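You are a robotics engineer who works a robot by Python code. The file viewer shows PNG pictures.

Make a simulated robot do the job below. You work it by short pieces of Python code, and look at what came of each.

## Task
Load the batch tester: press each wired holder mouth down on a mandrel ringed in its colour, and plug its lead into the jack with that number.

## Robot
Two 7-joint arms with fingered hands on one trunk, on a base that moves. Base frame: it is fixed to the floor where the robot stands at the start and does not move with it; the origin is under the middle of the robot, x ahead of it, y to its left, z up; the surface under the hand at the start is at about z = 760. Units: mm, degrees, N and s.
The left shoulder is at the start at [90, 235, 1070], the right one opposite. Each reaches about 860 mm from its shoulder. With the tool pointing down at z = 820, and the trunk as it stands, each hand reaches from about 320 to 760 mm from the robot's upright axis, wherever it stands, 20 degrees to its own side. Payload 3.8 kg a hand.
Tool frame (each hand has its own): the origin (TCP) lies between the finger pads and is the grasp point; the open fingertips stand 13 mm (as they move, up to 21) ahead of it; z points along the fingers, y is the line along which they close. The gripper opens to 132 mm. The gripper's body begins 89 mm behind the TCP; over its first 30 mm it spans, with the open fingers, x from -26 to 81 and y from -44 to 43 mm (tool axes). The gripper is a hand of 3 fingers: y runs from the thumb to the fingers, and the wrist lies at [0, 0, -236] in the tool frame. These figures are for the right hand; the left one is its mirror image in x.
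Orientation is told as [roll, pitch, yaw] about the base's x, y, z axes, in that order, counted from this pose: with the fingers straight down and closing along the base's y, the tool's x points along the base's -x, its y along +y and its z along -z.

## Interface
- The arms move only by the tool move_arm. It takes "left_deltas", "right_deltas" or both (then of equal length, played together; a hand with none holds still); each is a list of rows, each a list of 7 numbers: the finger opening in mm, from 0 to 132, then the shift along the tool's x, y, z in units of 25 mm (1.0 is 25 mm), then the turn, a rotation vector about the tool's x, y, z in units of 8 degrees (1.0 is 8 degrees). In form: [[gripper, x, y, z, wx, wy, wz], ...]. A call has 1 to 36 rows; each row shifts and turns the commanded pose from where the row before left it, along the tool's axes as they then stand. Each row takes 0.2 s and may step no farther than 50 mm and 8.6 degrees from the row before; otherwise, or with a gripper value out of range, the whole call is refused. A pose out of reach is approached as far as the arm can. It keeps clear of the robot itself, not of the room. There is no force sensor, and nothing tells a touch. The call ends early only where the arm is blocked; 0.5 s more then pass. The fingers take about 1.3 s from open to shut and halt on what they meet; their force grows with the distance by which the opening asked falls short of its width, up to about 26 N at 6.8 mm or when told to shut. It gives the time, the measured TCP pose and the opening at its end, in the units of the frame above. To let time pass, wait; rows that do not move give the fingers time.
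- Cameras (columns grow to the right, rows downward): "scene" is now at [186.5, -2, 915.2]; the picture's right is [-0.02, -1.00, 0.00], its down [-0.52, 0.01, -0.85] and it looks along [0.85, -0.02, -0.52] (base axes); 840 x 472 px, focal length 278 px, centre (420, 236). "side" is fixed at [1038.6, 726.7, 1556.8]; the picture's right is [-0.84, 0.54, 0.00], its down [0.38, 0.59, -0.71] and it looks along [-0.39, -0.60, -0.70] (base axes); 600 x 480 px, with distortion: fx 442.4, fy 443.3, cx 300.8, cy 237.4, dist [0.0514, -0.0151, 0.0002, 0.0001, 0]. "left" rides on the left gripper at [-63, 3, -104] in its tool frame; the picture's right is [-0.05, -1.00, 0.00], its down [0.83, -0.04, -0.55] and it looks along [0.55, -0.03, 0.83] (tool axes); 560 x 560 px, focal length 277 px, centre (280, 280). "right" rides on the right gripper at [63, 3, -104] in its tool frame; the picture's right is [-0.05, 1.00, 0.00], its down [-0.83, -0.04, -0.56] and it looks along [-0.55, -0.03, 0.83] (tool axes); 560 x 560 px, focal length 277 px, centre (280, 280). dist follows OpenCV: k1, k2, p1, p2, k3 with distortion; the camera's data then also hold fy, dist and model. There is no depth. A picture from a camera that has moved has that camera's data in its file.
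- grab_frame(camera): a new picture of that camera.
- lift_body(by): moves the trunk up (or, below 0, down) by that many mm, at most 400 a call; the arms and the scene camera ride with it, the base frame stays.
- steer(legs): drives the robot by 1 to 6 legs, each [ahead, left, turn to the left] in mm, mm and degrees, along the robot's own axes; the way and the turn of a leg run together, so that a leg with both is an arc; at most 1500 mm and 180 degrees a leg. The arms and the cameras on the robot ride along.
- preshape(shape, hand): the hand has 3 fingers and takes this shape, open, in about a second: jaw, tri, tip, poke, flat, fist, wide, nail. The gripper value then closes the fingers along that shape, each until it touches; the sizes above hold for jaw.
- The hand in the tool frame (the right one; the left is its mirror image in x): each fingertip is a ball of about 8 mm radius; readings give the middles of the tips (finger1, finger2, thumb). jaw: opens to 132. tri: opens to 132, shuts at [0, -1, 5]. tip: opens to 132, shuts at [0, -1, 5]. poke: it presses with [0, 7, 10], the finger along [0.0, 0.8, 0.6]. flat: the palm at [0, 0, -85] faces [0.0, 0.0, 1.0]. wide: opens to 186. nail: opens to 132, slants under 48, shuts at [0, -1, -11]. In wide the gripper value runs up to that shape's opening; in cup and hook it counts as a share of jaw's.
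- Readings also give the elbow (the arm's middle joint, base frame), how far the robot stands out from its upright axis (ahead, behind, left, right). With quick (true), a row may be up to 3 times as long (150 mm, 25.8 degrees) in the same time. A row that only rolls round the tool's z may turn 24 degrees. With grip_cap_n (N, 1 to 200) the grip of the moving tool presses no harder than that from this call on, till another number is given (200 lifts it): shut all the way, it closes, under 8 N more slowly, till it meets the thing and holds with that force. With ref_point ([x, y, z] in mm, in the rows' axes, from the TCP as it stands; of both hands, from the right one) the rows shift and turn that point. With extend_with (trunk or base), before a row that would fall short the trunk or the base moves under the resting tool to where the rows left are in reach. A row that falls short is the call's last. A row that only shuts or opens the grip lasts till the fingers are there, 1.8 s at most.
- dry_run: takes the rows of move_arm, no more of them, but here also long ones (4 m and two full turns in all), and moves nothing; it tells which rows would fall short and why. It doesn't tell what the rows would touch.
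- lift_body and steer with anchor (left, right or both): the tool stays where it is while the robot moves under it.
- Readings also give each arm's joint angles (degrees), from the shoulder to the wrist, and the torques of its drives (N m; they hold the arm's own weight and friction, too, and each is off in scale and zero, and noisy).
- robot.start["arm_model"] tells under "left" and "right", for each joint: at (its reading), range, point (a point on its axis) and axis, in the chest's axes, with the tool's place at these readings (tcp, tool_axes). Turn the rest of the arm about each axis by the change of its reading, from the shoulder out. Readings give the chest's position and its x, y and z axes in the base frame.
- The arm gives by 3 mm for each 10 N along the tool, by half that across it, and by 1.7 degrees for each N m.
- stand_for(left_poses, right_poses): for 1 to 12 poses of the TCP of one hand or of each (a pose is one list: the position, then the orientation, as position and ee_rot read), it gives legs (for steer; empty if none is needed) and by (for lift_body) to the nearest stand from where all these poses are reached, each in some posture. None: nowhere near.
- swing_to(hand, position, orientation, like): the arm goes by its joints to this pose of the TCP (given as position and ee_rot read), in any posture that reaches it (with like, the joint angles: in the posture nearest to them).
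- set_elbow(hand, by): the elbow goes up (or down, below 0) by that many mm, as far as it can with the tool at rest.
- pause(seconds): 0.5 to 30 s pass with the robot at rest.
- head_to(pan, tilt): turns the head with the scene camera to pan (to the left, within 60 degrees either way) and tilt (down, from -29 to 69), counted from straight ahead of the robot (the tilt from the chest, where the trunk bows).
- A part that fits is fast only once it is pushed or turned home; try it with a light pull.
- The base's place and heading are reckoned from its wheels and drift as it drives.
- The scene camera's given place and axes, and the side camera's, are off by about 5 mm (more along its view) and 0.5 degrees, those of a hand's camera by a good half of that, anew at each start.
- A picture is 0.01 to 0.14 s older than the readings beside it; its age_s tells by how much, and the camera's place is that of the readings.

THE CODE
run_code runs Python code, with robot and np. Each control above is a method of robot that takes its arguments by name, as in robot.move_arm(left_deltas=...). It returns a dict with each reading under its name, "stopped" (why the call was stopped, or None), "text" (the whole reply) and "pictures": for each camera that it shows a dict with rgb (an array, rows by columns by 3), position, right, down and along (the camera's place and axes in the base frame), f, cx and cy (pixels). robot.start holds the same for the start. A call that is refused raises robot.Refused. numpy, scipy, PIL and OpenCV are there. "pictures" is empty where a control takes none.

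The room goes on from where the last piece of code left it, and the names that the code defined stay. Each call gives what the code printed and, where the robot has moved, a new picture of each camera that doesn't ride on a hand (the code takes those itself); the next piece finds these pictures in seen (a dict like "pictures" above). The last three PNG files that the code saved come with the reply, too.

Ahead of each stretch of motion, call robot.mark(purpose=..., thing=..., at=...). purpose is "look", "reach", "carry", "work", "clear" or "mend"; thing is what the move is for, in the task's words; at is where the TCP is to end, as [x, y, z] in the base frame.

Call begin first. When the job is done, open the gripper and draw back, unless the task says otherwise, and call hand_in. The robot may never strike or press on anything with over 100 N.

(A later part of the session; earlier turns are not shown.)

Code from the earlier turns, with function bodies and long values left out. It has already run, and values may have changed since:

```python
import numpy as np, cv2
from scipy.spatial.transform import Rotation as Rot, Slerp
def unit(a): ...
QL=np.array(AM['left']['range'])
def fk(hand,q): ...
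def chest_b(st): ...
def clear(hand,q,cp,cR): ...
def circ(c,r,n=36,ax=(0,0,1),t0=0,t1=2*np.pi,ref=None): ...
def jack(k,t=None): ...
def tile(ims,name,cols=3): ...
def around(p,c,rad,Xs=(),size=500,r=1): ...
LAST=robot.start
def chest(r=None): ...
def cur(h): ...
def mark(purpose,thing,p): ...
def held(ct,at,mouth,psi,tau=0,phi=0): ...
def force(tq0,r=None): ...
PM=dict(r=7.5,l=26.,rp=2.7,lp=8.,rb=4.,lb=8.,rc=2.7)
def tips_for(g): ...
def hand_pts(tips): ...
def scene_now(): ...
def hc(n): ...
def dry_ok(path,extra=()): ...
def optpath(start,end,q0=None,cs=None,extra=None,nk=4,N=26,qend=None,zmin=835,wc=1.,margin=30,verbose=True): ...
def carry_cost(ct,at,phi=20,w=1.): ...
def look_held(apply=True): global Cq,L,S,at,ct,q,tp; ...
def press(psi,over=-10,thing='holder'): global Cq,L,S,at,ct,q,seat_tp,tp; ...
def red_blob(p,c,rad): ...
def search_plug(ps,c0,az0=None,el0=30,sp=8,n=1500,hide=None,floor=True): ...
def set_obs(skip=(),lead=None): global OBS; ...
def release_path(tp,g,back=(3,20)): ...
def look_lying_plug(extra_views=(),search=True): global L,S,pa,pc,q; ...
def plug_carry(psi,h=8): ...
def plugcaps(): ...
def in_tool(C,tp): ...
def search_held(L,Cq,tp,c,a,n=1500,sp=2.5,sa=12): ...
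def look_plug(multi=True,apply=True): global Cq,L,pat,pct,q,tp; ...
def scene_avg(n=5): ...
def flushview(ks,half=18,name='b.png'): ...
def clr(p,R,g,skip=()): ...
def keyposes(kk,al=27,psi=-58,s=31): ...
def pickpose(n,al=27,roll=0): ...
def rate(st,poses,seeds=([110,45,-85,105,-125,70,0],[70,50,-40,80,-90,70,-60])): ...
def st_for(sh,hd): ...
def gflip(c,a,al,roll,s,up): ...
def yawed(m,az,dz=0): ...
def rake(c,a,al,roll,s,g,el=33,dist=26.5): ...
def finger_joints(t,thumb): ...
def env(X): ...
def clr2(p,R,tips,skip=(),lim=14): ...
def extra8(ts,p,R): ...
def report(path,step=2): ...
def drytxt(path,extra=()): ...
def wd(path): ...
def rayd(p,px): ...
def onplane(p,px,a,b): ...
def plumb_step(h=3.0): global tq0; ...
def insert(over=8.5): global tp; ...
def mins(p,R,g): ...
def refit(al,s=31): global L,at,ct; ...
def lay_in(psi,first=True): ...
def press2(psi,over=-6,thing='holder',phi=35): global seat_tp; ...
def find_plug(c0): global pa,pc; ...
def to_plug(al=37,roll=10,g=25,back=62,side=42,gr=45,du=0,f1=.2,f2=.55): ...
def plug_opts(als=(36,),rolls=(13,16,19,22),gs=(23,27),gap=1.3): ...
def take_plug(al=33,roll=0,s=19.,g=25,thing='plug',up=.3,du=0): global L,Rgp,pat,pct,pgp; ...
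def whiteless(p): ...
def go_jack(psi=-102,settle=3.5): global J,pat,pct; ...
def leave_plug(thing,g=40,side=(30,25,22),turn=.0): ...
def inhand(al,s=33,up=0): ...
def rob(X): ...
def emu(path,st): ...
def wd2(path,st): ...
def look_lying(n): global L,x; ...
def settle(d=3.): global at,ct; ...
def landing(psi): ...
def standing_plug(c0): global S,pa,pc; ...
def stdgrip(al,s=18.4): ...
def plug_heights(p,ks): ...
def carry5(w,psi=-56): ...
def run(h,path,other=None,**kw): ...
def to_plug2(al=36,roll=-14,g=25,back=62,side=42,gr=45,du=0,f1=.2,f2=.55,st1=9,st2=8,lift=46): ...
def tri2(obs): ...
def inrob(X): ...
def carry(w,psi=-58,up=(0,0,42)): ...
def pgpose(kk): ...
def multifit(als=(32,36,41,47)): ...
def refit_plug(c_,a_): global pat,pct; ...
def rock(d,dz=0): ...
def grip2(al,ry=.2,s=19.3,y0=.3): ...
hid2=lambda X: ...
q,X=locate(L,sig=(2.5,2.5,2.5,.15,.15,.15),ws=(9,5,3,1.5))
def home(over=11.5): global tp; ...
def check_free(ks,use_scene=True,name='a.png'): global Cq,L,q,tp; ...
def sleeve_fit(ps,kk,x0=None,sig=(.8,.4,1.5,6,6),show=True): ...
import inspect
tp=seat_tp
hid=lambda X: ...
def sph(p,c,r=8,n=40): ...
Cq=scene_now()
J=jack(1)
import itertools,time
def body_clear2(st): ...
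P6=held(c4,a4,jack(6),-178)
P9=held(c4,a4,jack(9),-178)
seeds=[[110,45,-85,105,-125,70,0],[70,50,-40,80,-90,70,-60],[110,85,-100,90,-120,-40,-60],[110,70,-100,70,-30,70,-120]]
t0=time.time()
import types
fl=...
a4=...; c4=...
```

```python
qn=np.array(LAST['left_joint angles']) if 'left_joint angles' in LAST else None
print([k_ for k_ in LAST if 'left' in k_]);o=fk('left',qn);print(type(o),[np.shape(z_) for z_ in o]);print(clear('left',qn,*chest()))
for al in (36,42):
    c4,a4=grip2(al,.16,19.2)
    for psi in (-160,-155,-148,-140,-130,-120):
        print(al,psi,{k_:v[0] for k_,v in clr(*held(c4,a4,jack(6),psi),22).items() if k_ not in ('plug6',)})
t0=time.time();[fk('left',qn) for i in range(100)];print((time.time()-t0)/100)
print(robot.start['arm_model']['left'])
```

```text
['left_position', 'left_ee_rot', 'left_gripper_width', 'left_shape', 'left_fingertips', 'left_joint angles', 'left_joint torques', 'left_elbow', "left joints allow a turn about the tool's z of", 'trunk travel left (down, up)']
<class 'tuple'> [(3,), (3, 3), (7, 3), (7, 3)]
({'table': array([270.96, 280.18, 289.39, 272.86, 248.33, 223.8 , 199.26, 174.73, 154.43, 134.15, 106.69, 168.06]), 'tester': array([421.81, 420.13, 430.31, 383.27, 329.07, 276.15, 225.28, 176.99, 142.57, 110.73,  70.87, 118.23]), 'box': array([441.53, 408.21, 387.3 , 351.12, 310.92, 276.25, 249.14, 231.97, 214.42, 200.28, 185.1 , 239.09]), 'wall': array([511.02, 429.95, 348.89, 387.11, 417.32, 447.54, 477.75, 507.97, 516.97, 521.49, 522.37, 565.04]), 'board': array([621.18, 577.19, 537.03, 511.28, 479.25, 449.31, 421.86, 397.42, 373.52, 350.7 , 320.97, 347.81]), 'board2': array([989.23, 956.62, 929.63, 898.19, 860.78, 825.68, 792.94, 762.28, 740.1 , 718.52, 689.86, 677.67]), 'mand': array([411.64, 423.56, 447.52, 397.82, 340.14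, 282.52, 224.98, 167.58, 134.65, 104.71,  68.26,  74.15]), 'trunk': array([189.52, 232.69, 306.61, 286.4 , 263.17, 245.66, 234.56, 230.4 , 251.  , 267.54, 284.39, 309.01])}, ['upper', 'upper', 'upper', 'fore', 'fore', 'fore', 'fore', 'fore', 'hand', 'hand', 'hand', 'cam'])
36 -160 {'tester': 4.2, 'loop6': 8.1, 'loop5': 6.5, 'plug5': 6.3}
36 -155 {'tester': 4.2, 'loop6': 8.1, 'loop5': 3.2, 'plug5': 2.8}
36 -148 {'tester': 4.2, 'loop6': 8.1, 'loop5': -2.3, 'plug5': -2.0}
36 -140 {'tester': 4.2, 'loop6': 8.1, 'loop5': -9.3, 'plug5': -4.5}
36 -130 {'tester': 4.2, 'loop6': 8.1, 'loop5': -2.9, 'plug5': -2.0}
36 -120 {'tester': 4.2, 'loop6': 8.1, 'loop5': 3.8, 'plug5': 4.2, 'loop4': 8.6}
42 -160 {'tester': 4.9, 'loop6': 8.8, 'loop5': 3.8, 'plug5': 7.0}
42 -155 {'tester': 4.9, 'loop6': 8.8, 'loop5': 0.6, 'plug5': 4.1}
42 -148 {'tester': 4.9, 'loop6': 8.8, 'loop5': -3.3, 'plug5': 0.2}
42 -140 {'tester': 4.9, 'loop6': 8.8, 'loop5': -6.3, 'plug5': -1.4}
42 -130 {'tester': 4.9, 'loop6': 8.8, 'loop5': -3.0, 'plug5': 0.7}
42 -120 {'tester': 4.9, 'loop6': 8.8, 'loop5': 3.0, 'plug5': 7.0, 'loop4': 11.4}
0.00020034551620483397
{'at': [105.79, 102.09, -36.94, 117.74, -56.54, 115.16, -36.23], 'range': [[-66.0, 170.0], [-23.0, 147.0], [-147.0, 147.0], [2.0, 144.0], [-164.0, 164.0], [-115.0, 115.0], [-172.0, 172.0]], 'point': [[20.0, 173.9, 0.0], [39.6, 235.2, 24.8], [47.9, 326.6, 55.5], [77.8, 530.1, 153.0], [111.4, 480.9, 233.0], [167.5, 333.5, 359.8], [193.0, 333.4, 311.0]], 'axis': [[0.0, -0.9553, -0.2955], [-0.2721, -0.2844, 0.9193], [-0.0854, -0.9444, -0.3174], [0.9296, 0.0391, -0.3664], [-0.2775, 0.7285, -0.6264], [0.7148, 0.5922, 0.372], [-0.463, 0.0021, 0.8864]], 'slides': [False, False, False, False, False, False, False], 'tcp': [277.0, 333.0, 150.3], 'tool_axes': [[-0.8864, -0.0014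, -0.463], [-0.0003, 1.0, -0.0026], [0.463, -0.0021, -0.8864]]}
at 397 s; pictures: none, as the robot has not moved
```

```python
from scipy.optimize import minimize
def best_margin(P,cs,seeds,cl=45):
    cp,cR=cs;pt=cR.T@(P[0]-cp);Rt=cR.T@P[1];res=[]
    def eq(z):
        o=fk('left',z[:7]);return np.r_[(o[0]-pt)/10,np.degrees(Rot.from_matrix(o[1]@Rt.T).as_rotvec())]
    def ine(z): return np.r_[z[:7]-QL[:,0]-z[7],QL[:,1]-z[:7]-z[7]]
    for s_ in seeds:
        r_=minimize(lambda z:-z[7],np.r_[s_,0.],jac=lambda z:np.r_[np.zeros(7),-1],constraints=[{'type':'eq','fun':eq},{'type':'ineq','fun':ine}],method='SLSQP',options={'maxiter':60})
        if np.abs(eq(r_.x)).max()<.05:
            d,nm=clear('left',r_.x[:7],cp,cR);kk=min((k_ for k_ in d if k_ not in('tester','mand','table')),key=lambda k_:d[k_].min());lo=min(d[k_][:8].min() for k_ in ('tester','mand','table'))
            res.append((round(r_.x[7],1),np.round(r_.x[:7]).astype(int).tolist(),kk,round(d[kk].min()),round(lo)))
    return sorted(res,key=lambda t_:-t_[0])
c4,a4=grip2(40,.16,19.2);P6=held(c4,a4,jack(6),-166);P9=held(c4,a4,jack(9),-166)
seeds=[[110,80,-130,80,-140,60,-100],[110,80,-110,80,30,-70,100],[60,50,-40,80,-90,70,-60]]
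t0=time.time()
for hd in (-58,-45,-30):
  for sv_ in (300,380,460):
    st=st_for((345,sv_),hd);cs=chest_b(st);print(st,body_clear2(st))
    for nm,P in (('6',P6),('9',P9)): print('    ',nm,best_margin(P,cs,seeds)[:3])
print(time.time()-t0)
```

```text
(108, 220, -58) {'table': 64, 'tester': 80, 'mand': 100, 'arcs': 104}
     6 [(np.float64(28.1), [30, 71, 0, 116, 120, -85, 5], 'box', 54, 82), (np.float64(7.2), [33, 48, 14, 116, -73, 108, -165], 'box', 46, 12), (np.float64(-31.2), [-97, 119, 102, 110, -33, 60, -203], 'board', 119, 174)]
     9 [(np.float64(39.2), [77, 65, -47, 88, 125, -76, 1], 'box', 103, 111), (np.float64(3.7), [63, 35, -1, 87, -90, 109, -168], 'box', 104, 9), (np.float64(3.7), [63, 35, -1, 87, -90, 109, -168], 'box', 104, 9)]
(108, 300, -58) {'table': 64, 'tester': 80, 'mand': 98, 'arcs': 105}
     6 [(np.float64(38.0), [54, 74, -26, 106, 123, -77, 4], 'box', 73, 106), (np.float64(7.8), [47, 44, 5, 106, -79, 107, -164], 'box', 40, 15), (np.float64(7.8), [47, 44, 5, 106, -79, 107, -164], 'box', 40, 15)]
     9 [(np.float64(36.9), [90, 53, -57, 68, 127, -78, -4], 'board', 119, 112), (np.float64(-4.0), [76, 34, -12, 67, -90, 102, -176], 'box', 103, 45), (np.float64(-4.0), [76, 34, -12, 67, -90, 102, -176], 'box', 103, 45)]
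(108, 380, -58) {'table': 64, 'tester': 84, 'mand': 108, 'arcs': 108}
     6 [(np.float64(39.5), [73, 67, -44, 92, 125, -76, 2], 'box', 84, 121), (np.float64(5.1), [60, 36, 1, 91, -89, 110, -167], 'box', 55, 6), (np.float64(5.1), [60, 36, 1, 91, -89, 110, -167], 'box', 55, 6)]
     9 [(np.float64(28.2), [104, 35, -70, 30, 136, -86, -18], 'board', 119, 116), (np.float64(-20.9), [96, 27, -22, 30, -90, 97, -193], 'board', 119, 87), (np.float64(-20.9), [96, 27, -22, 30, -90, 97, -193], 'board', 119, 87)]
(132, 169, -45) {'table': 53, 'tester': 67, 'mand': 83, 'arcs': 85}
     6 [(np.float64(26.7), [46, 65, -16, 117, 117, -88, 8], 'box', 39, 74), (np.float64(7.6), [43, 46, 0, 117, -73, 107, -164], 'box', 43, 13), (np.float64(7.6), [43, 46, 0, 117, -73, 107, -164], 'box', 43, 13)]
     9 [(np.float64(39.9), [87, 54, -57, 89, 124, -75, 2], 'board', 100, 115), (np.float64(4.2), [68, 27, -12, 88, -90, 108, -168], 'box', 100, 13), (np.float64(4.2), [68, 27, -12, 88, -90, 109, -168], 'box', 100, 13)]
(132, 249, -45) {'table': 53, 'tester': 67, 'mand': 83, 'arcs': 84}
     6 [(np.float64(36.8), [68, 65, -40, 107, 121, -78, 6], 'box', 63, 104), (np.float64(8.3), [55, 39, -8, 106, -79, 107, -164], 'box', 36, 15), (np.float64(8.3), [55, 39, -8, 106, -79, 107, -164], 'box', 36, 15)]
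     9 [(np.float64(37.5), [96, 42, -63, 68, 126, -77, -3], 'board', 119, 115), (np.float64(-3.5), [81, 24, -21, 67, -90, 102, -175], 'box', 100, 47), (np.float64(-3.5), [81, 24, -21, 67, -90, 102, -175], 'box', 100, 47)]
(132, 329, -45) {'table': 53, 'tester': 67, 'mand': 85, 'arcs': 84}
     6 [(np.float64(40.1), [84, 57, -55, 93, 124, -75, 3], 'box', 83, 125), (np.float64(5.6), [66, 28, -10, 92, -89, 109, -166], 'box', 52, 9), (np.float64(5.6), [66, 28, -10, 92, -89, 109, -166], 'box', 52, 9)]
     9 [(np.float64(29.0), [108, 22, -72, 31, 135, -85, -17], 'trunk', 110, 118), (np.float64(-20.2), [99, 15, -27, 30, -90, 97, -192], 'trunk', 99, 89), (np.float64(-20.2), [99, 15, -27, 30, -90, 97, -192], 'trunk', 99, 89)]
(173, 119, -30) {'table': 27, 'tester': 39, 'mand': 51, 'arcs': 50}
     6 [(np.float64(25.7), [61, 57, -32, 118, 116, -89, 9], 'box', 32, 73), (np.float64(8.1), [54, 41, -16, 118, -73, 107, -164], 'box', 39, 13), (np.float64(-673.4), [337, 212, -13, 112, -837, -88, 615], 'trunk', 48, 174)]
     9 [(np.float64(4.5), [73, 17, -23, 88, -90, 108, -168], 'box', 96, 17), (np.float64(-80.9), [251, 216, -180, 78, 62, -126, -2], 'trunk', 34, -12), (np.float64(-800.9), [971, 216, -540, 78, 422, 234, -362], 'trunk', 34, -12)]
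(173, 199, -30) {'table': 27, 'tester': 39, 'mand': 51, 'arcs': 50}
     6 [(np.float64(25.7), [131, 56, -121, 108, -13, 50, 146], 'board', 119, 174), (np.float64(8.7), [63, 31, -22, 107, -80, 106, -163], 'box', 33, 14), (np.float64(-98.9), [-46, 246, -55, 99, -263, 127, 82], 'trunk', -39, 113)]
     9 [(np.float64(26.0), [130, 25, -121, 68, 3, 63, 146], 'trunk', 112, 174), (np.float64(-3.3), [85, 12, -30, 67, -90, 101, -175], 'trunk', 89, 51), (np.float64(-443.1), [494, -390, -590, 68, -607, 115, 475], 'trunk', -5, 127)]
(173, 279, -30) {'table': 27, 'tester': 39, 'mand': 50, 'arcs': 50}
     6 [(np.float64(5.9), [71, 18, -22, 92, -89, 109, -166], 'box', 50, 11), (np.float64(-149.3), [308, 175, -296, 82, 173, -61, -32], 'board', 119, 174), (np.float64(-155.3), [319, 200, -158, 299, 220, 79, -237], 'trunk', 80, 174)]
     9 [(np.float64(27.3), [112, 7, -76, 29, 137, -85, -18], 'trunk', 76, 121), (np.float64(-20.7), [103, 0, -32, 29, -89, 96, -193], 'trunk', 65, 93)]
6.798010587692261
at 397 s; pictures: none, as the robot has not moved
```

```python
sd=[[120,90,-135,80,-155,-60,-30]]
for al,psi in ((36,-164),(44,-166)):
  c4,a4=grip2(al,.16,19.2);P6=held(c4,a4,jack(6),psi);P9=held(c4,a4,jack(9),psi);print('al',al,'psi',psi)
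  for hd,su in ((-90,310),(-75,335),(-58,350),(-42,345)):
    for sv_ in (300,380,460):
      st=st_for((su,sv_),hd);cs=chest_b(st);bc=body_clear2(st)
      print(st,bc['table'],[(nm,[(float(b[0]),)+b[1:] for b in best_margin(P,cs,sd)[:1]]) for nm,P in (('6',P6),('9',P9))])
```

```text
al 36 psi -164
(67, 358, -90) 72 [('6', [(14.7, [4, 132, -49, 106, -149, -67, -78], 'board', 106, 161)]), ('9', [(-4.1, [131, 93, -151, 76, -168, -67, -47], 'board', 106, 161)])]
(67, 438, -90) 72 [('6', [(15.7, [-15, 131, -23, 93, -148, -68, -67], 'board', 106, 161)]), ('9', [(5.0, [117, 79, -142, 54, -159, -77, -44], 'board', 106, 161)])]
(67, 518, -90) 72 [('6', [(-7.3, [135, 97, -154, 80, -171, -65, -47], 'board', 106, 161)]), ('9', [])]
(85, 293, -75) 72 [('6', [(10.2, [-10, 137, -22, 110, -154, -61, -73], 'board', 106, 161)]), ('9', [(-1.5, [133, 78, -148, 84, -165, -61, -49], 'board', 106, 161)])]
(85, 373, -75) 72 [('6', [(-14.6, [148, 95, -162, 101, -179, -56, -48], 'board', 106, 161)]), ('9', [(4.5, [124, 65, -142, 63, -159, -70, -44], 'board', 106, 161)])]
(85, 453, -75) 72 [('6', [(-3.4, [135, 81, -150, 88, -167, -60, -49], 'board', 106, 161)]), ('9', [(10.2, [108, 45, -137, 18, -154, -90, -33], 'board', 106, 116)])]
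(113, 220, -58) 59 [('6', [(-17.6, [151, 88, -165, 116, -182, -51, -53], 'board', 106, 161)]), ('9', [(2.2, [135, 60, -145, 88, -162, -58, -51], 'board', 106, 161)])]
(113, 300, -58) 59 [('6', [(-6.0, [142, 75, -153, 106, -170, -52, -54], 'board', 106, 161)]), ('9', [(6.2, [129, 48, -141, 69, -158, -65, -45], 'board', 106, 161)])]
(113, 380, -58) 59 [('6', [(1.0, [136, 63, -146, 93, -163, -56, -52], 'board', 106, 161)]), ('9', [(8.8, [119, 33, -138, 34, -155, -80, -36], 'board', 106, 144)])]
(139, 158, -42) 49 [('6', [(-9.0, [146, 69, -156, 116, -173, -50, -61], 'board', 106, 161)]), ('9', [(5.4, [137, 44, -142, 88, -159, -58, -53], 'board', 106, 161)])]
(139, 238, -42) 49 [('6', [(-0.8, [142, 58, -148, 106, -165, -52, -58], 'board', 106, 161)]), ('9', [(8.2, [133, 32, -139, 68, -156, -66, -46], 'board', 106, 161)])]
(139, 318, -42) 49 [('6', [(4.5, [138, 47, -143, 92, -160, -57, -54], 'board', 106, 161)]), ('9', [(9.2, [123, 16, -138, 32, -155, -81, -35], 'trunk', 99, 143)])]
al 44 psi -166
(67, 358, -90) 72 [('6', [(10.4, [8, 137, -50, 109, -154, -61, -76], 'board', 135, 181)]), ('9', [(-11.6, [141, 92, -159, 79, -176, -63, -44], 'board', 135, 181)])]
(67, 438, -90) 72 [('6', [(11.5, [-9, 135, -26, 96, -152, -63, -66], 'board', 135, 181)]), ('9', [(-1.0, [124, 78, -148, 57, -165, -73, -43], 'board', 135, 175)])]
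(67, 518, -90) 72 [('6', [(-15.5, [146, 96, -162, 83, -179, -61, -43], 'board', 135, 181)]), ('9', [])]
(85, 293, -75) 72 [('6', [(6.3, [-4, 141, -24, 114, -158, -55, -71], 'board', 135, 181)]), ('9', [(-6.6, [140, 75, -154, 86, -171, -57, -46], 'board', 135, 181)])]
(85, 373, -75) 72 [('6', [(-21.3, [157, 92, -168, 104, -185, -51, -43], 'board', 135, 181)]), ('9', [(-0.2, [130, 63, -147, 65, -164, -66, -43], 'board', 135, 181)])]
(85, 453, -75) 72 [('6', [(-8.7, [142, 79, -156, 90, -173, -56, -46], 'board', 135, 181)]), ('9', [(5.3, [114, 46, -142, 25, -159, -85, -34], 'board', 135, 137)])]
(113, 220, -58) 59 [('6', [(-22.5, [159, 84, -170, 119, -187, -45, -49], 'board', 135, 181)]), ('9', [(-1.6, [141, 57, -149, 91, -166, -54, -48], 'board', 135, 181)])]
(113, 300, -58) 59 [('6', [(-10.2, [149, 72, -157, 109, -174, -47, -51], 'board', 135, 181)]), ('9', [(2.5, [134, 46, -145, 70, -162, -62, -44], 'board', 135, 181)])]
(113, 380, -58) 59 [('6', [(-2.9, [142, 60, -150, 95, -167, -52, -49], 'board', 135, 181)]), ('9', [(5.0, [123, 31, -142, 36, -159, -78, -35], 'trunk', 129, 154)])]
(139, 158, -42) 49 [('6', [(-12.1, [152, 65, -159, 120, -176, -45, -58], 'board', 135, 181)]), ('9', [(2.6, [142, 41, -144, 90, -161, -54, -51], 'board', 135, 181)])]
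(139, 238, -42) 49 [('6', [(-3.6, [148, 54, -151, 109, -168, -47, -56], 'board', 135, 181)]), ('9', [(5.2, [137, 30, -142, 70, -159, -63, -45], 'trunk', 122, 181)])]
(139, 318, -42) 49 [('6', [(1.7, [144, 44, -145, 95, -162, -53, -52], 'board', 135, 181)]), ('9', [(6.0, [127, 15, -141, 35, -158, -78, -35], 'trunk', 96, 154)])]
at 397 s; pictures: none, as the robot has not moved
```

```python
path1,pn,Rn=release_path(tp,27);dry_ok(path1);mark('clear','plug of holder 1',pn);r=run('left',path1);print(r['left_fingertips'])
check_free([1,2,3],False);tile(sleeve_fit([q],1)+sleeve_fit([q],2),'b.png');print({k_:v for k_,v in LAST.items() if 'stand' in k_ or 'trunk' in k_})
```

```text
3 rows: every row is in reach
t 398.9 stopped None | tcp [478.71 344.79 835.86] z [-0.07 -0.76 -0.65] grip 27.8 q [111.2, 81.2, -100.9, 126.2, -149.2, 30.6, -36.6] elb [ 636.  756. 1122.]
   off cmd [-1.21  0.5   2.85] 0.53 deg
[[-12.9, 22.7, 4.7], [12.3, 21.8, 5.0], [0.5, -23.0, 3.1]]
locate n 125 true-cmd [-0.13  0.35  1.26 -0.15 -0.05 -0.01] pic-cmd [ 1.05 -0.08  2.5 ] sd [0.4  0.27 0.32]
plug mid [480.94 341.91 822.28] axis [0.06 0.02 1.  ] az 19 el 87 tip [479.73 341.5  800.92] sd [0.11 0.26 0.81 0.47 0.7 ]
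1 base-J [-1.1  -0.24 -0.09] tilt [3.23 1.1 ]
plug mid [480.33 281.77 822.17] axis [0.02 0.01 1.  ] az 29 el 88 tip [479.82 281.49 800.77] sd [0.11 0.37 0.49 0.49 0.99]
2 base-J [-1.28 -0.3  -0.23] tilt [1.37 0.75]
plug mid [480.04 221.8  822.42] axis [0.02 0.01 1.  ] az 31 el 89 tip [479.65 221.56 801.02] sd [0.12 0.39 0.35 0.57 1.31]
3 base-J [-1.5  -0.24  0.02] tilt [1.05 0.64]
1 [-1.1  -0.17  0.02  3.2   0.99] [0.15 0.23 0.83 0.53 0.76]
2 [-1.23 -0.2  -0.18  1.12  0.42] [0.18 0.35 0.6  0.6  1.19]
{'trunk travel left (down, up)': [-367.0, 115.0], 'stands out': [594.0, 280.0, 558.0, 603.0]}
at 399 s; pictures: scene, side, a.png, b.png
```

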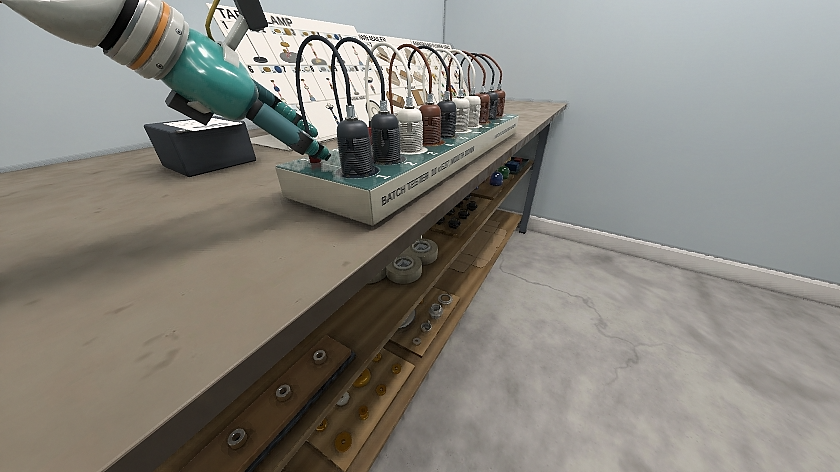

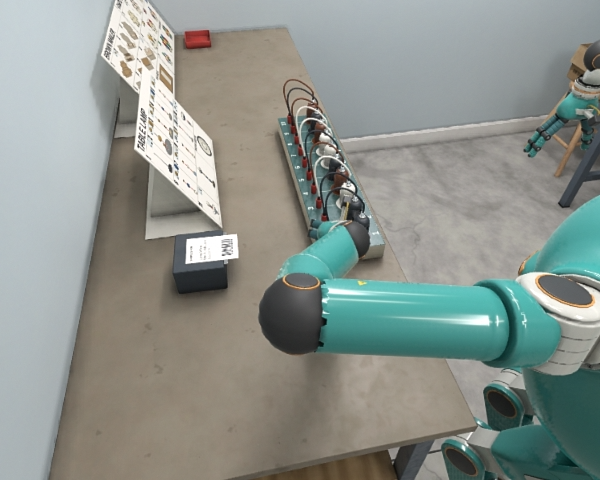

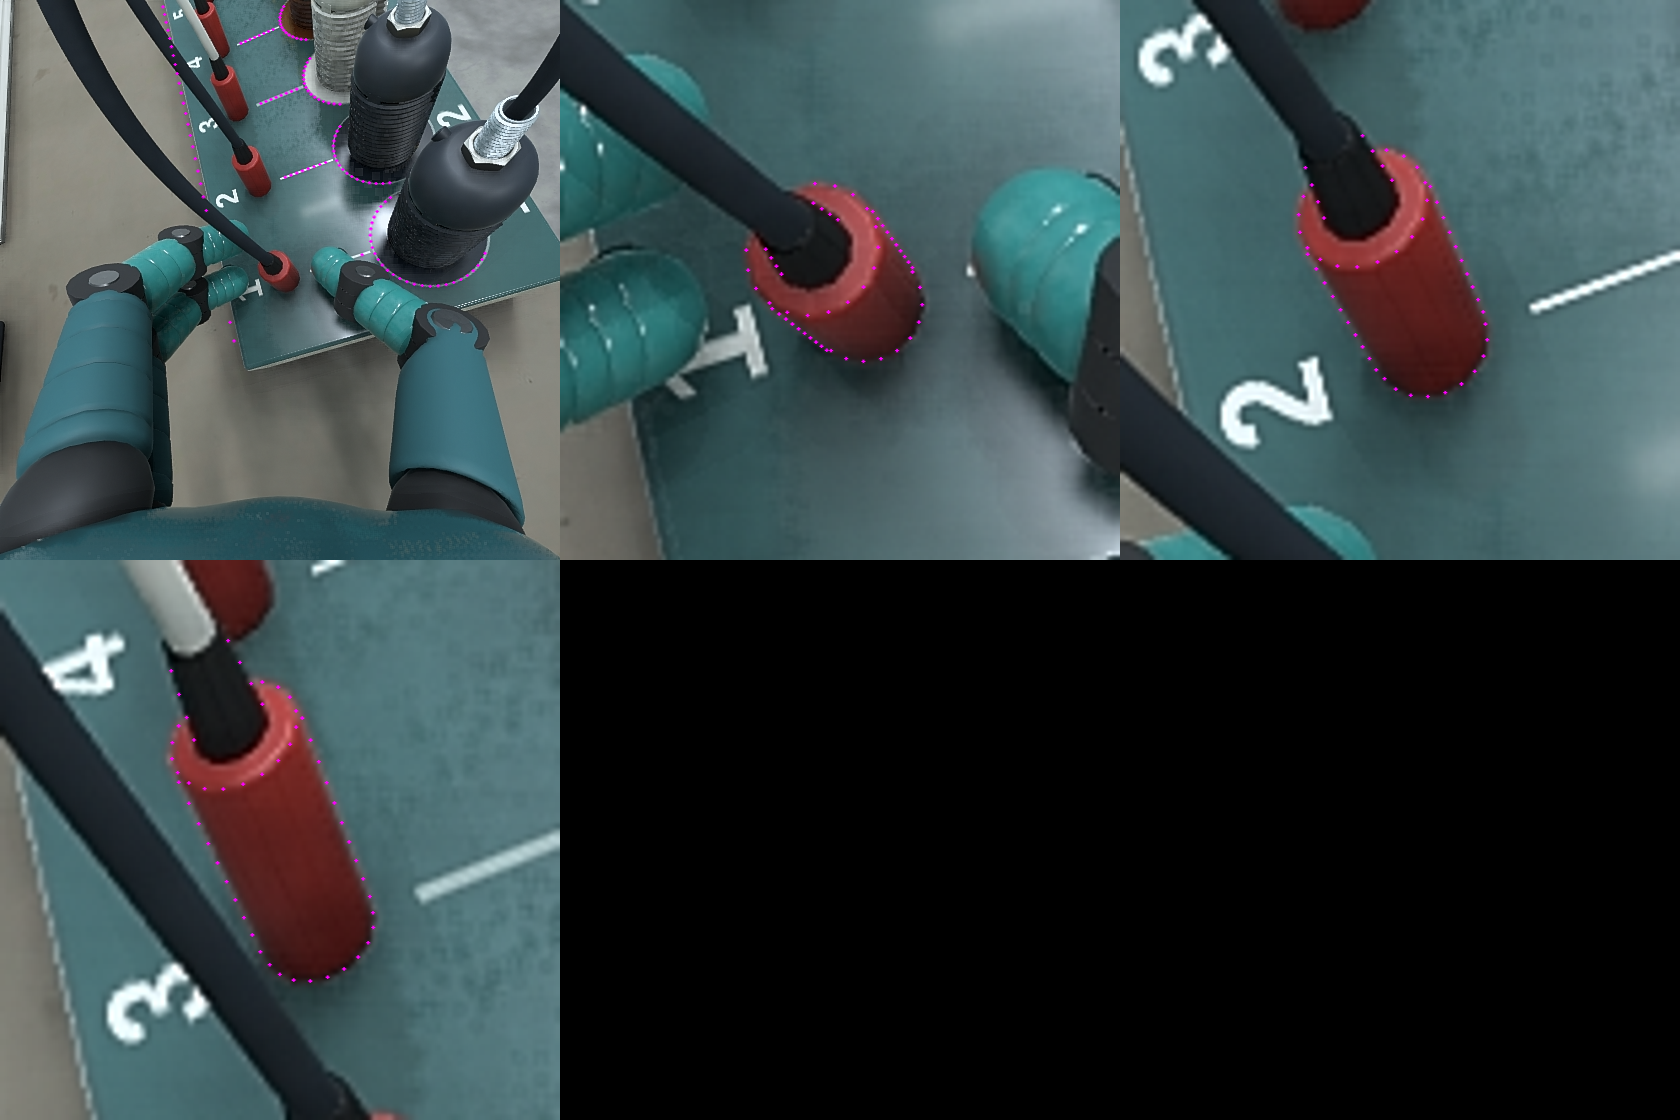

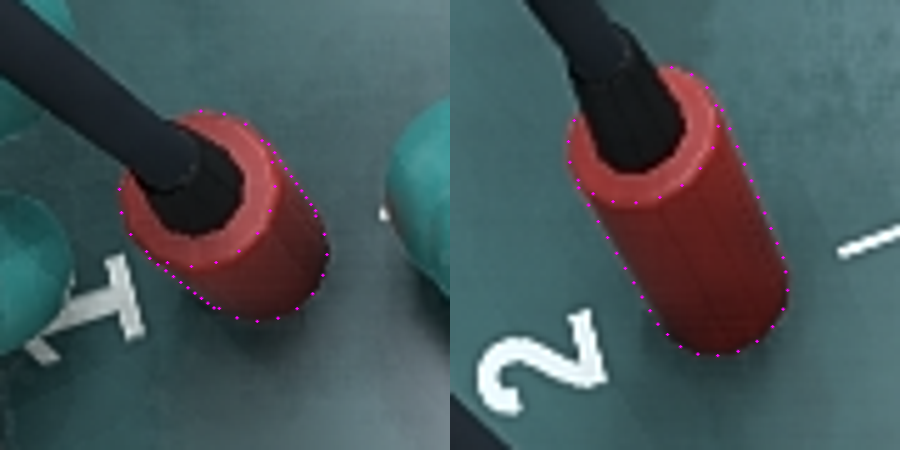

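```python
print(PM)
ims=sleeve_fit([q,Cq],1)
C2=scene_avg(8) if False else Cq
tile([around(Cq,J+[0,0,8],20,[],900),around(Cq,J+[0,0,8],20,[circ(J,7.4,30)[0]],900)],'c.png')
plug_heights(q,[1,2,3,4])
```

```text
{'r': 7.4, 'l': 25.6, 'rp': 2.5, 'lp': 8.4, 'rb': 4.2, 'lb': 9.5, 'rc': 2.7}
1 [-1.1  -0.02  0.68  2.96  1.22] [0.14 0.17 0.31 0.51 0.66]
1 [-0.75 -0.21  0.1   2.24  1.13] [0.15 0.22 0.84 0.49 0.76]
2 [-0.74 -0.13 -0.13  0.1   0.36] [0.17 0.28 0.54 0.49 1.1 ]
3 [-0.68 -0.06 -0.01 -0.78 -0.08] [0.19 0.29 0.42 0.57 1.35]
4 [-0.33 -0.   -0.35 -1.52 -0.73] [0.2  0.3  0.36 0.68 1.45]
at 399 s; pictures: c.png
```

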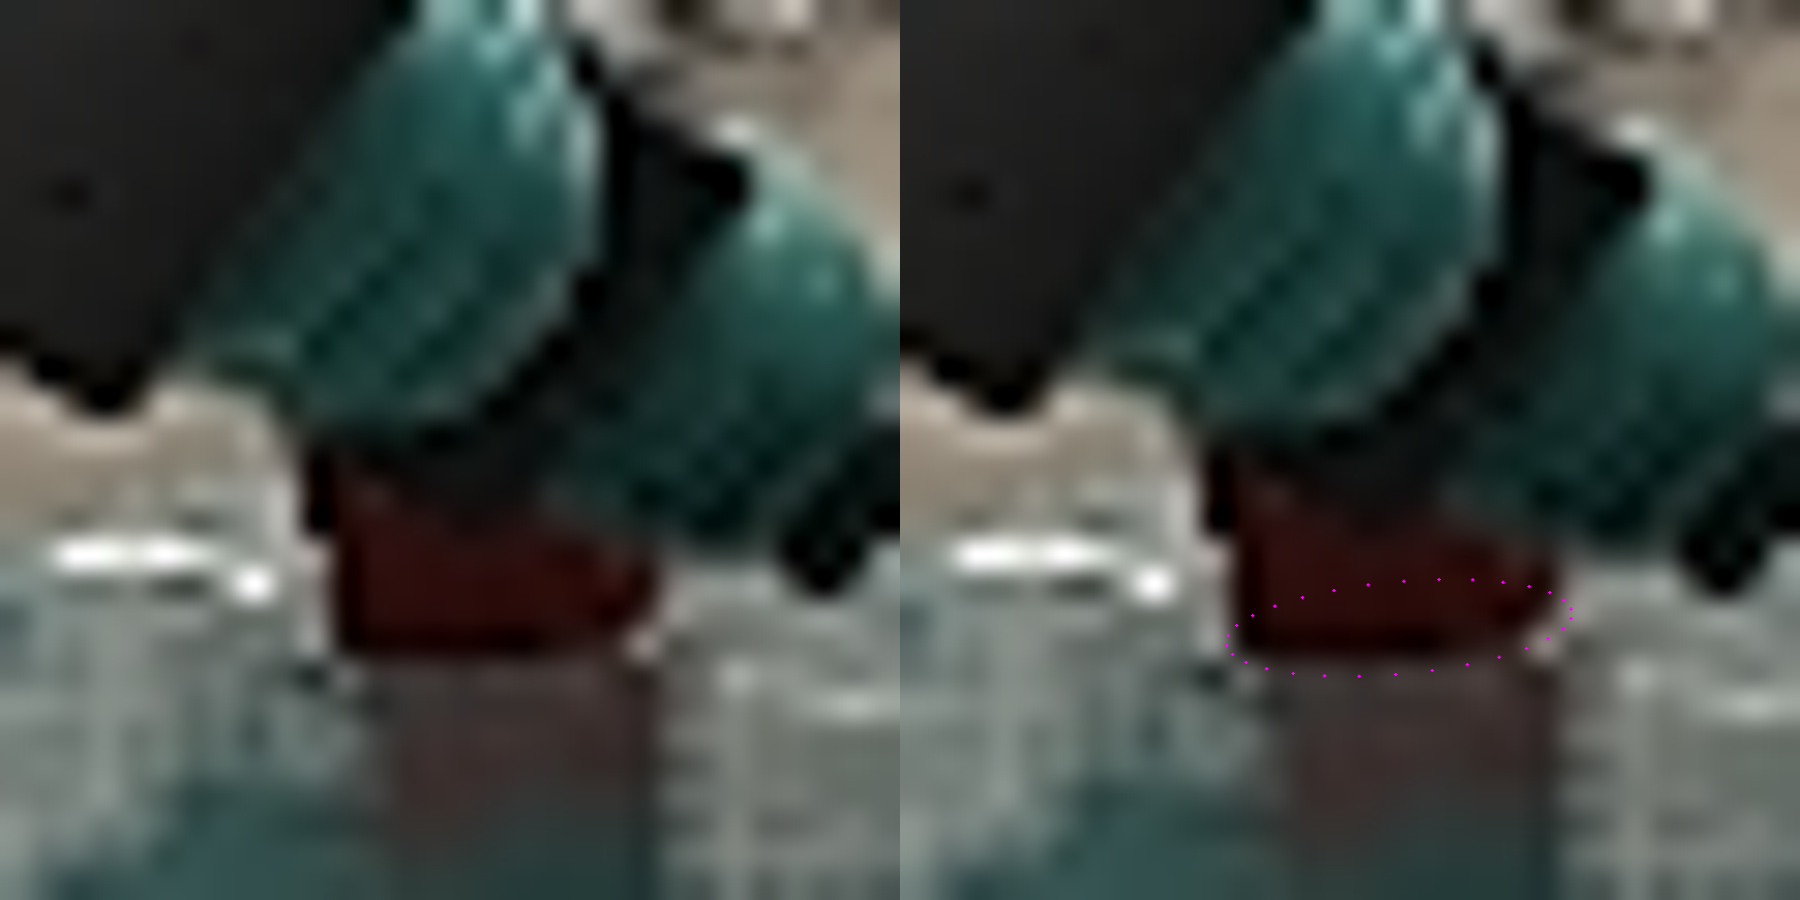

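```python
c4,a4=np.array([14.93,-3.6,15.93]),unit(np.array([-.73,.23,-.65]))
R_=cur('left')[1];psi_=np.degrees(np.arctan2(R_[1,2],R_[0,2]))
pG,RG=held(c4,a4,J+[-1.0,0,.4],psi_);print(pG-cur('left')[0],np.degrees(Rot.from_matrix(RG@R_.T).as_rotvec()))
mark('reach','plug of holder 1',pG);tq0=np.array(LAST['left_joint torques'])
path=[(pG,RG,27),(pG,RG,0)];dry_ok(path);r=run('left',path);print(r['left_fingertips'],force(tq0));pct,pat=c4.copy(),a4.copy();look_plug(False)
t=np.array(LAST['left_fingertips']);print((t-pct)@pat,[(tp[0]+tp[1]@tt-J).round(1).tolist() for tt in t]);tq0=np.array(LAST['left_joint torques'])
```

```text
[-0.31 -0.42 -2.47] [0.33 0.19 0.18]
2 rows: every row is in reach
t 400.4 stopped None | tcp [479.09 344.61 830.86] z [-0.08 -0.75 -0.65] grip 8.9 q [111.1, 80.8, -101.1, 125.7, -148.6, 30.3, -36.9] elb [ 632.  750. 1119.]
   off cmd [-0.38  0.4  -0.94] 0.36 deg
[[-11.8, 10.1, 5.2], [11.3, 12.1, 4.8], [-0.4, -13.7, 3.9]] [ 0.09 -0.97 -0.49]
locate n 123 true-cmd [ 0.5  -0.44 -0.77 -0.   -0.05 -0.1 ] pic-cmd [ 0.9  -0.23  0.48] sd [0.38 0.26 0.3 ]
plug in hand [14.04 -4.26 14.91] [-0.69  0.26 -0.67] alpha 42.2 s=18.7 at [1.07 0.6  2.35] sd [0.23 0.14 0.35 0.61 0.71]
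tip-J [-1.68 -0.24 -7.61] axis [0.04 0.03 1.  ]
[28.18 12.94 14.97] [[3.4, -11.9, 29.1], [13.6, 1.3, 13.1], [-14.5, 2.6, 16.2]]
at 400 s; pictures: scene, side, a.png
```

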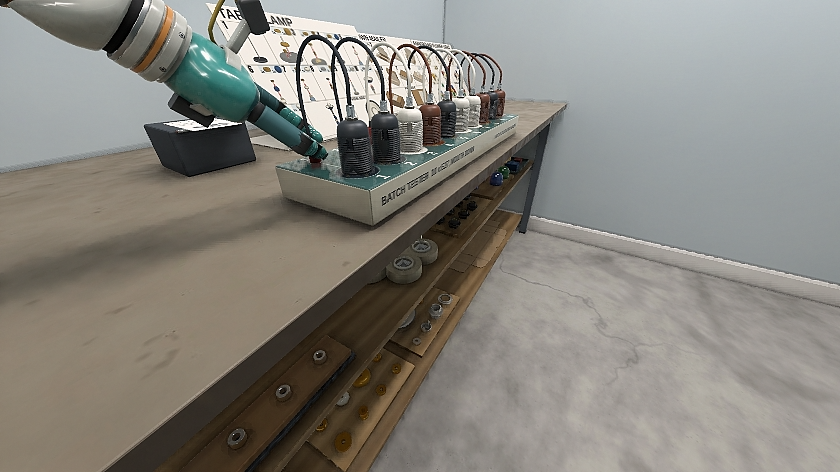

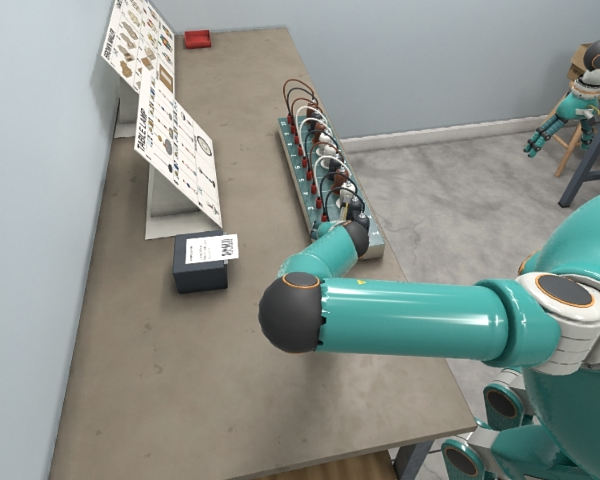

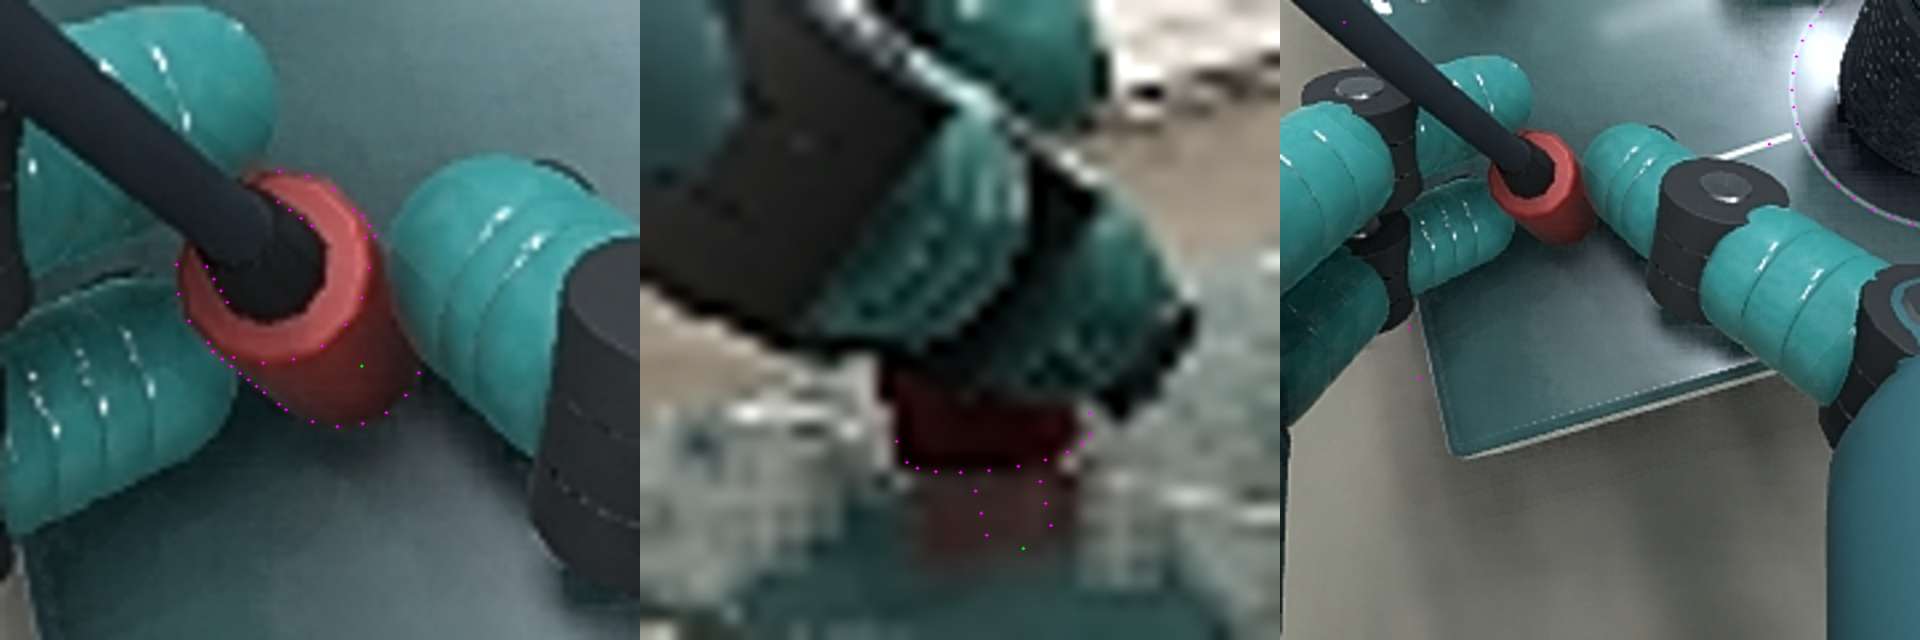

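```python
home(19)
C2=scene_now();tile([around(C2,J+[0,0,8],20,[],900),around(C2,J+[0,0,8],20,[circ(J,7.4,30)[0]],900)],'c.png')
```

```text
10 rows: every row is in reach
t 402.5 stopped None | tcp [475.43 341.3  826.76] z [-0.05 -0.75 -0.66] grip 9.6 q [110.6, 79.1, -100.7, 125.7, -149.9, 33.3, -37.7] elb [ 636.  740. 1112.]
   off cmd [-4.35 -1.88 15.49] 1.33 deg
force [-2.89  0.48 26.39] [[-11.2, 8.4, 3.6], [11.7, 13.7, 5.6], [0.2, -8.8, 0.7]]
locate n 119 true-cmd [-3.11  0.52  0.44 -0.33 -0.03 -0.36] pic-cmd [-2.48 -1.57 -2.33] sd [0.4  0.26 0.48]
plug in hand [14.43 -3.63 13.68] [-0.73  0.23 -0.65] alpha 40.2 s=18.7 at [0.82 0.67 1.6 ] sd [0.31 0.43 0.54 1.29 2.31]
tip-J [-2.63  1.56 -7.23] axis [-0.04 -0.02  1.  ]
tips over top [[-1.5, -10.1, 28.9], [12.3, 0.5, 13.0], [-12.7, 4.0, 18.4]]
at 403 s; pictures: scene, side, a.png, c.png
```

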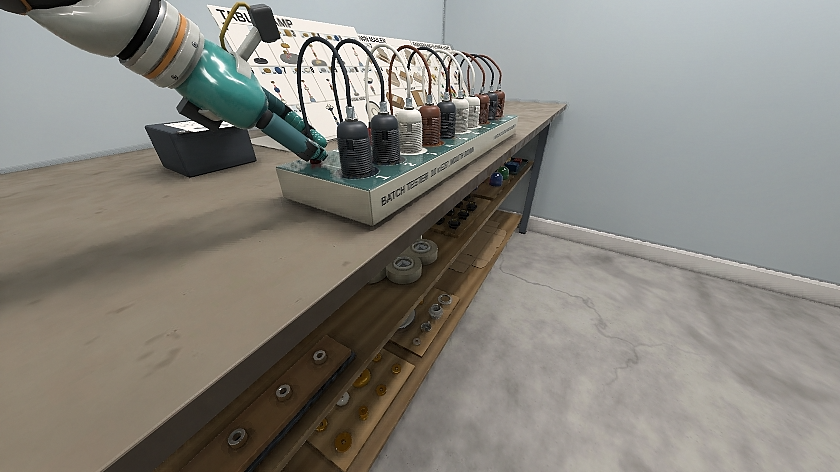

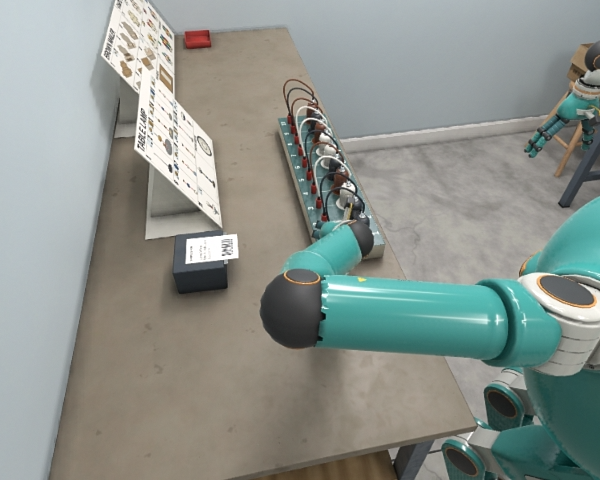

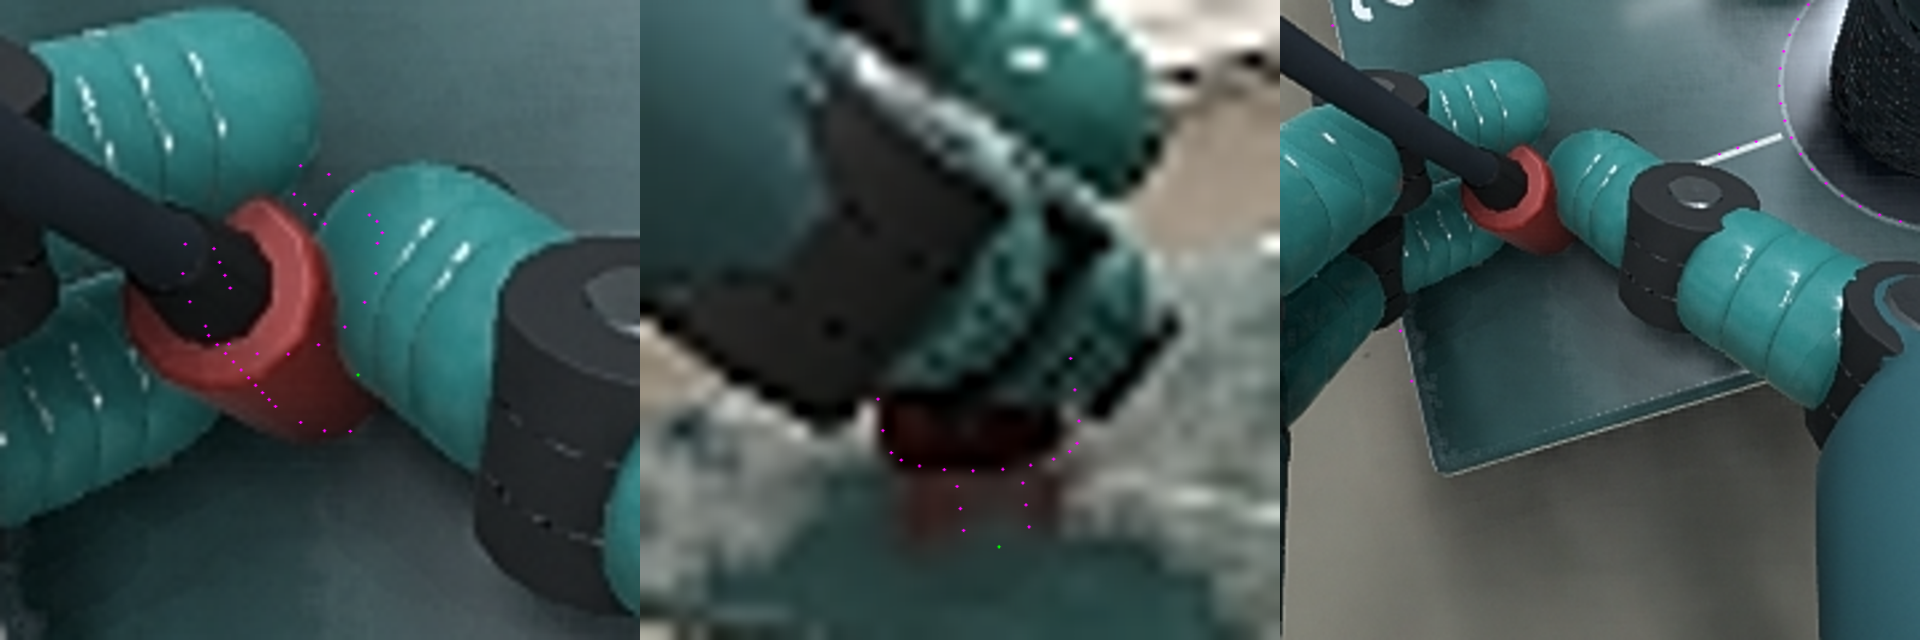

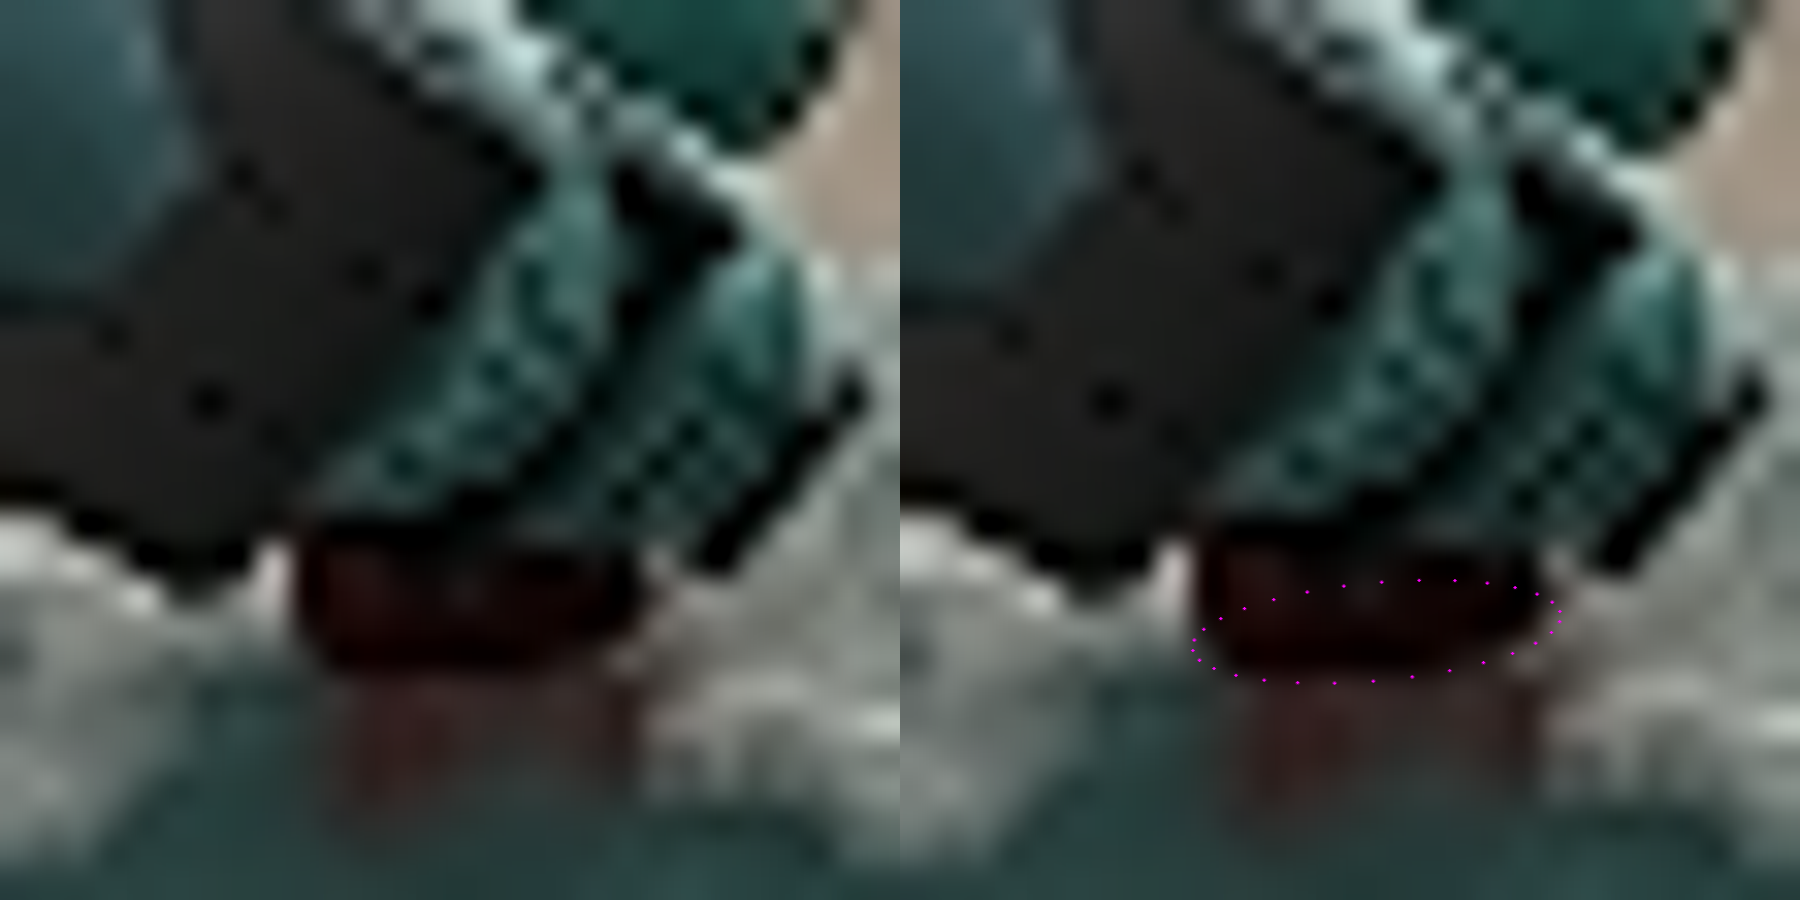

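```python
path1,pn,Rn=release_path(tp,27);pn=pn+[-1.2,0,0];path1=[((cur('left')[0]+pn)/2,Rn,0),(pn,Rn,0),(pn,Rn,27)];dry_ok(path1);mark('clear','plug of holder 1',pn);r=run('left',path1);print(r['left_fingertips'])
check_free([1,2,3],False);tile(sleeve_fit([q],1)+sleeve_fit([q,Cq],1)+sleeve_fit([q],2),'b.png')
tile([around(Cq,J+[0,0,8],20,[],900),around(Cq,J+[0,0,8],20,[circ(J,7.4,30)[0]],900)],'c.png')
```

```text
3 rows: every row is in reach
t 404.2 stopped None | tcp [476.37 343.05 830.86] z [-0.04 -0.74 -0.68] grip 28.8 q [113.9, 79.3, -103.4, 126.0, -147.0, 33.3, -37.7] elb [ 630.  740. 1124.]
   off cmd [-2.21 -0.13  0.15] 0.59 deg
[[-11.8, 22.0, 5.3], [12.1, 21.8, 6.3], [0.6, -22.4, 4.1]]
locate n 118 true-cmd [-0.19  0.36 -0.57  0.05 -0.01  0.21] pic-cmd [0.78 0.74 1.29] sd [0.37 0.25 0.29]
plug mid [481.07 342.07 821.83] axis [0.06 0.04 1.  ] az 31 el 86 tip [479.72 341.27 800.48] sd [0.15 0.24 0.82 0.57 0.67]
1 base-J [-1.05 -0.31 -0.54] tilt [3.62 2.14]
plug mid [480.3  281.75 822.24] axis [0.02 0.01 1.  ] az 26 el 89 tip [479.85 281.54 800.84] sd [0.12 0.36 0.5  0.49 0.96]
2 base-J [-1.27 -0.28 -0.16] tilt [1.2  0.58]
plug mid [480.02 221.79 822.46] axis [0.01 0.01 1.  ] az 36 el 89 tip [479.71 221.56 801.06] sd [0.12 0.39 0.36 0.55 1.24]
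3 base-J [-1.47 -0.25  0.06] tilt [0.82 0.6 ]
1 [-1.02 -0.16 -0.17  3.37  2.02] [0.18 0.23 0.82 0.61 0.7 ]
1 [-1.08  0.02  0.75  3.15  2.41] [0.17 0.18 0.36 0.59 0.63]
2 [-1.23 -0.24 -0.21  0.87  0.39] [0.18 0.34 0.6  0.59 1.13]
at 404 s; pictures: scene, side, a.png, b.png, c.png
```

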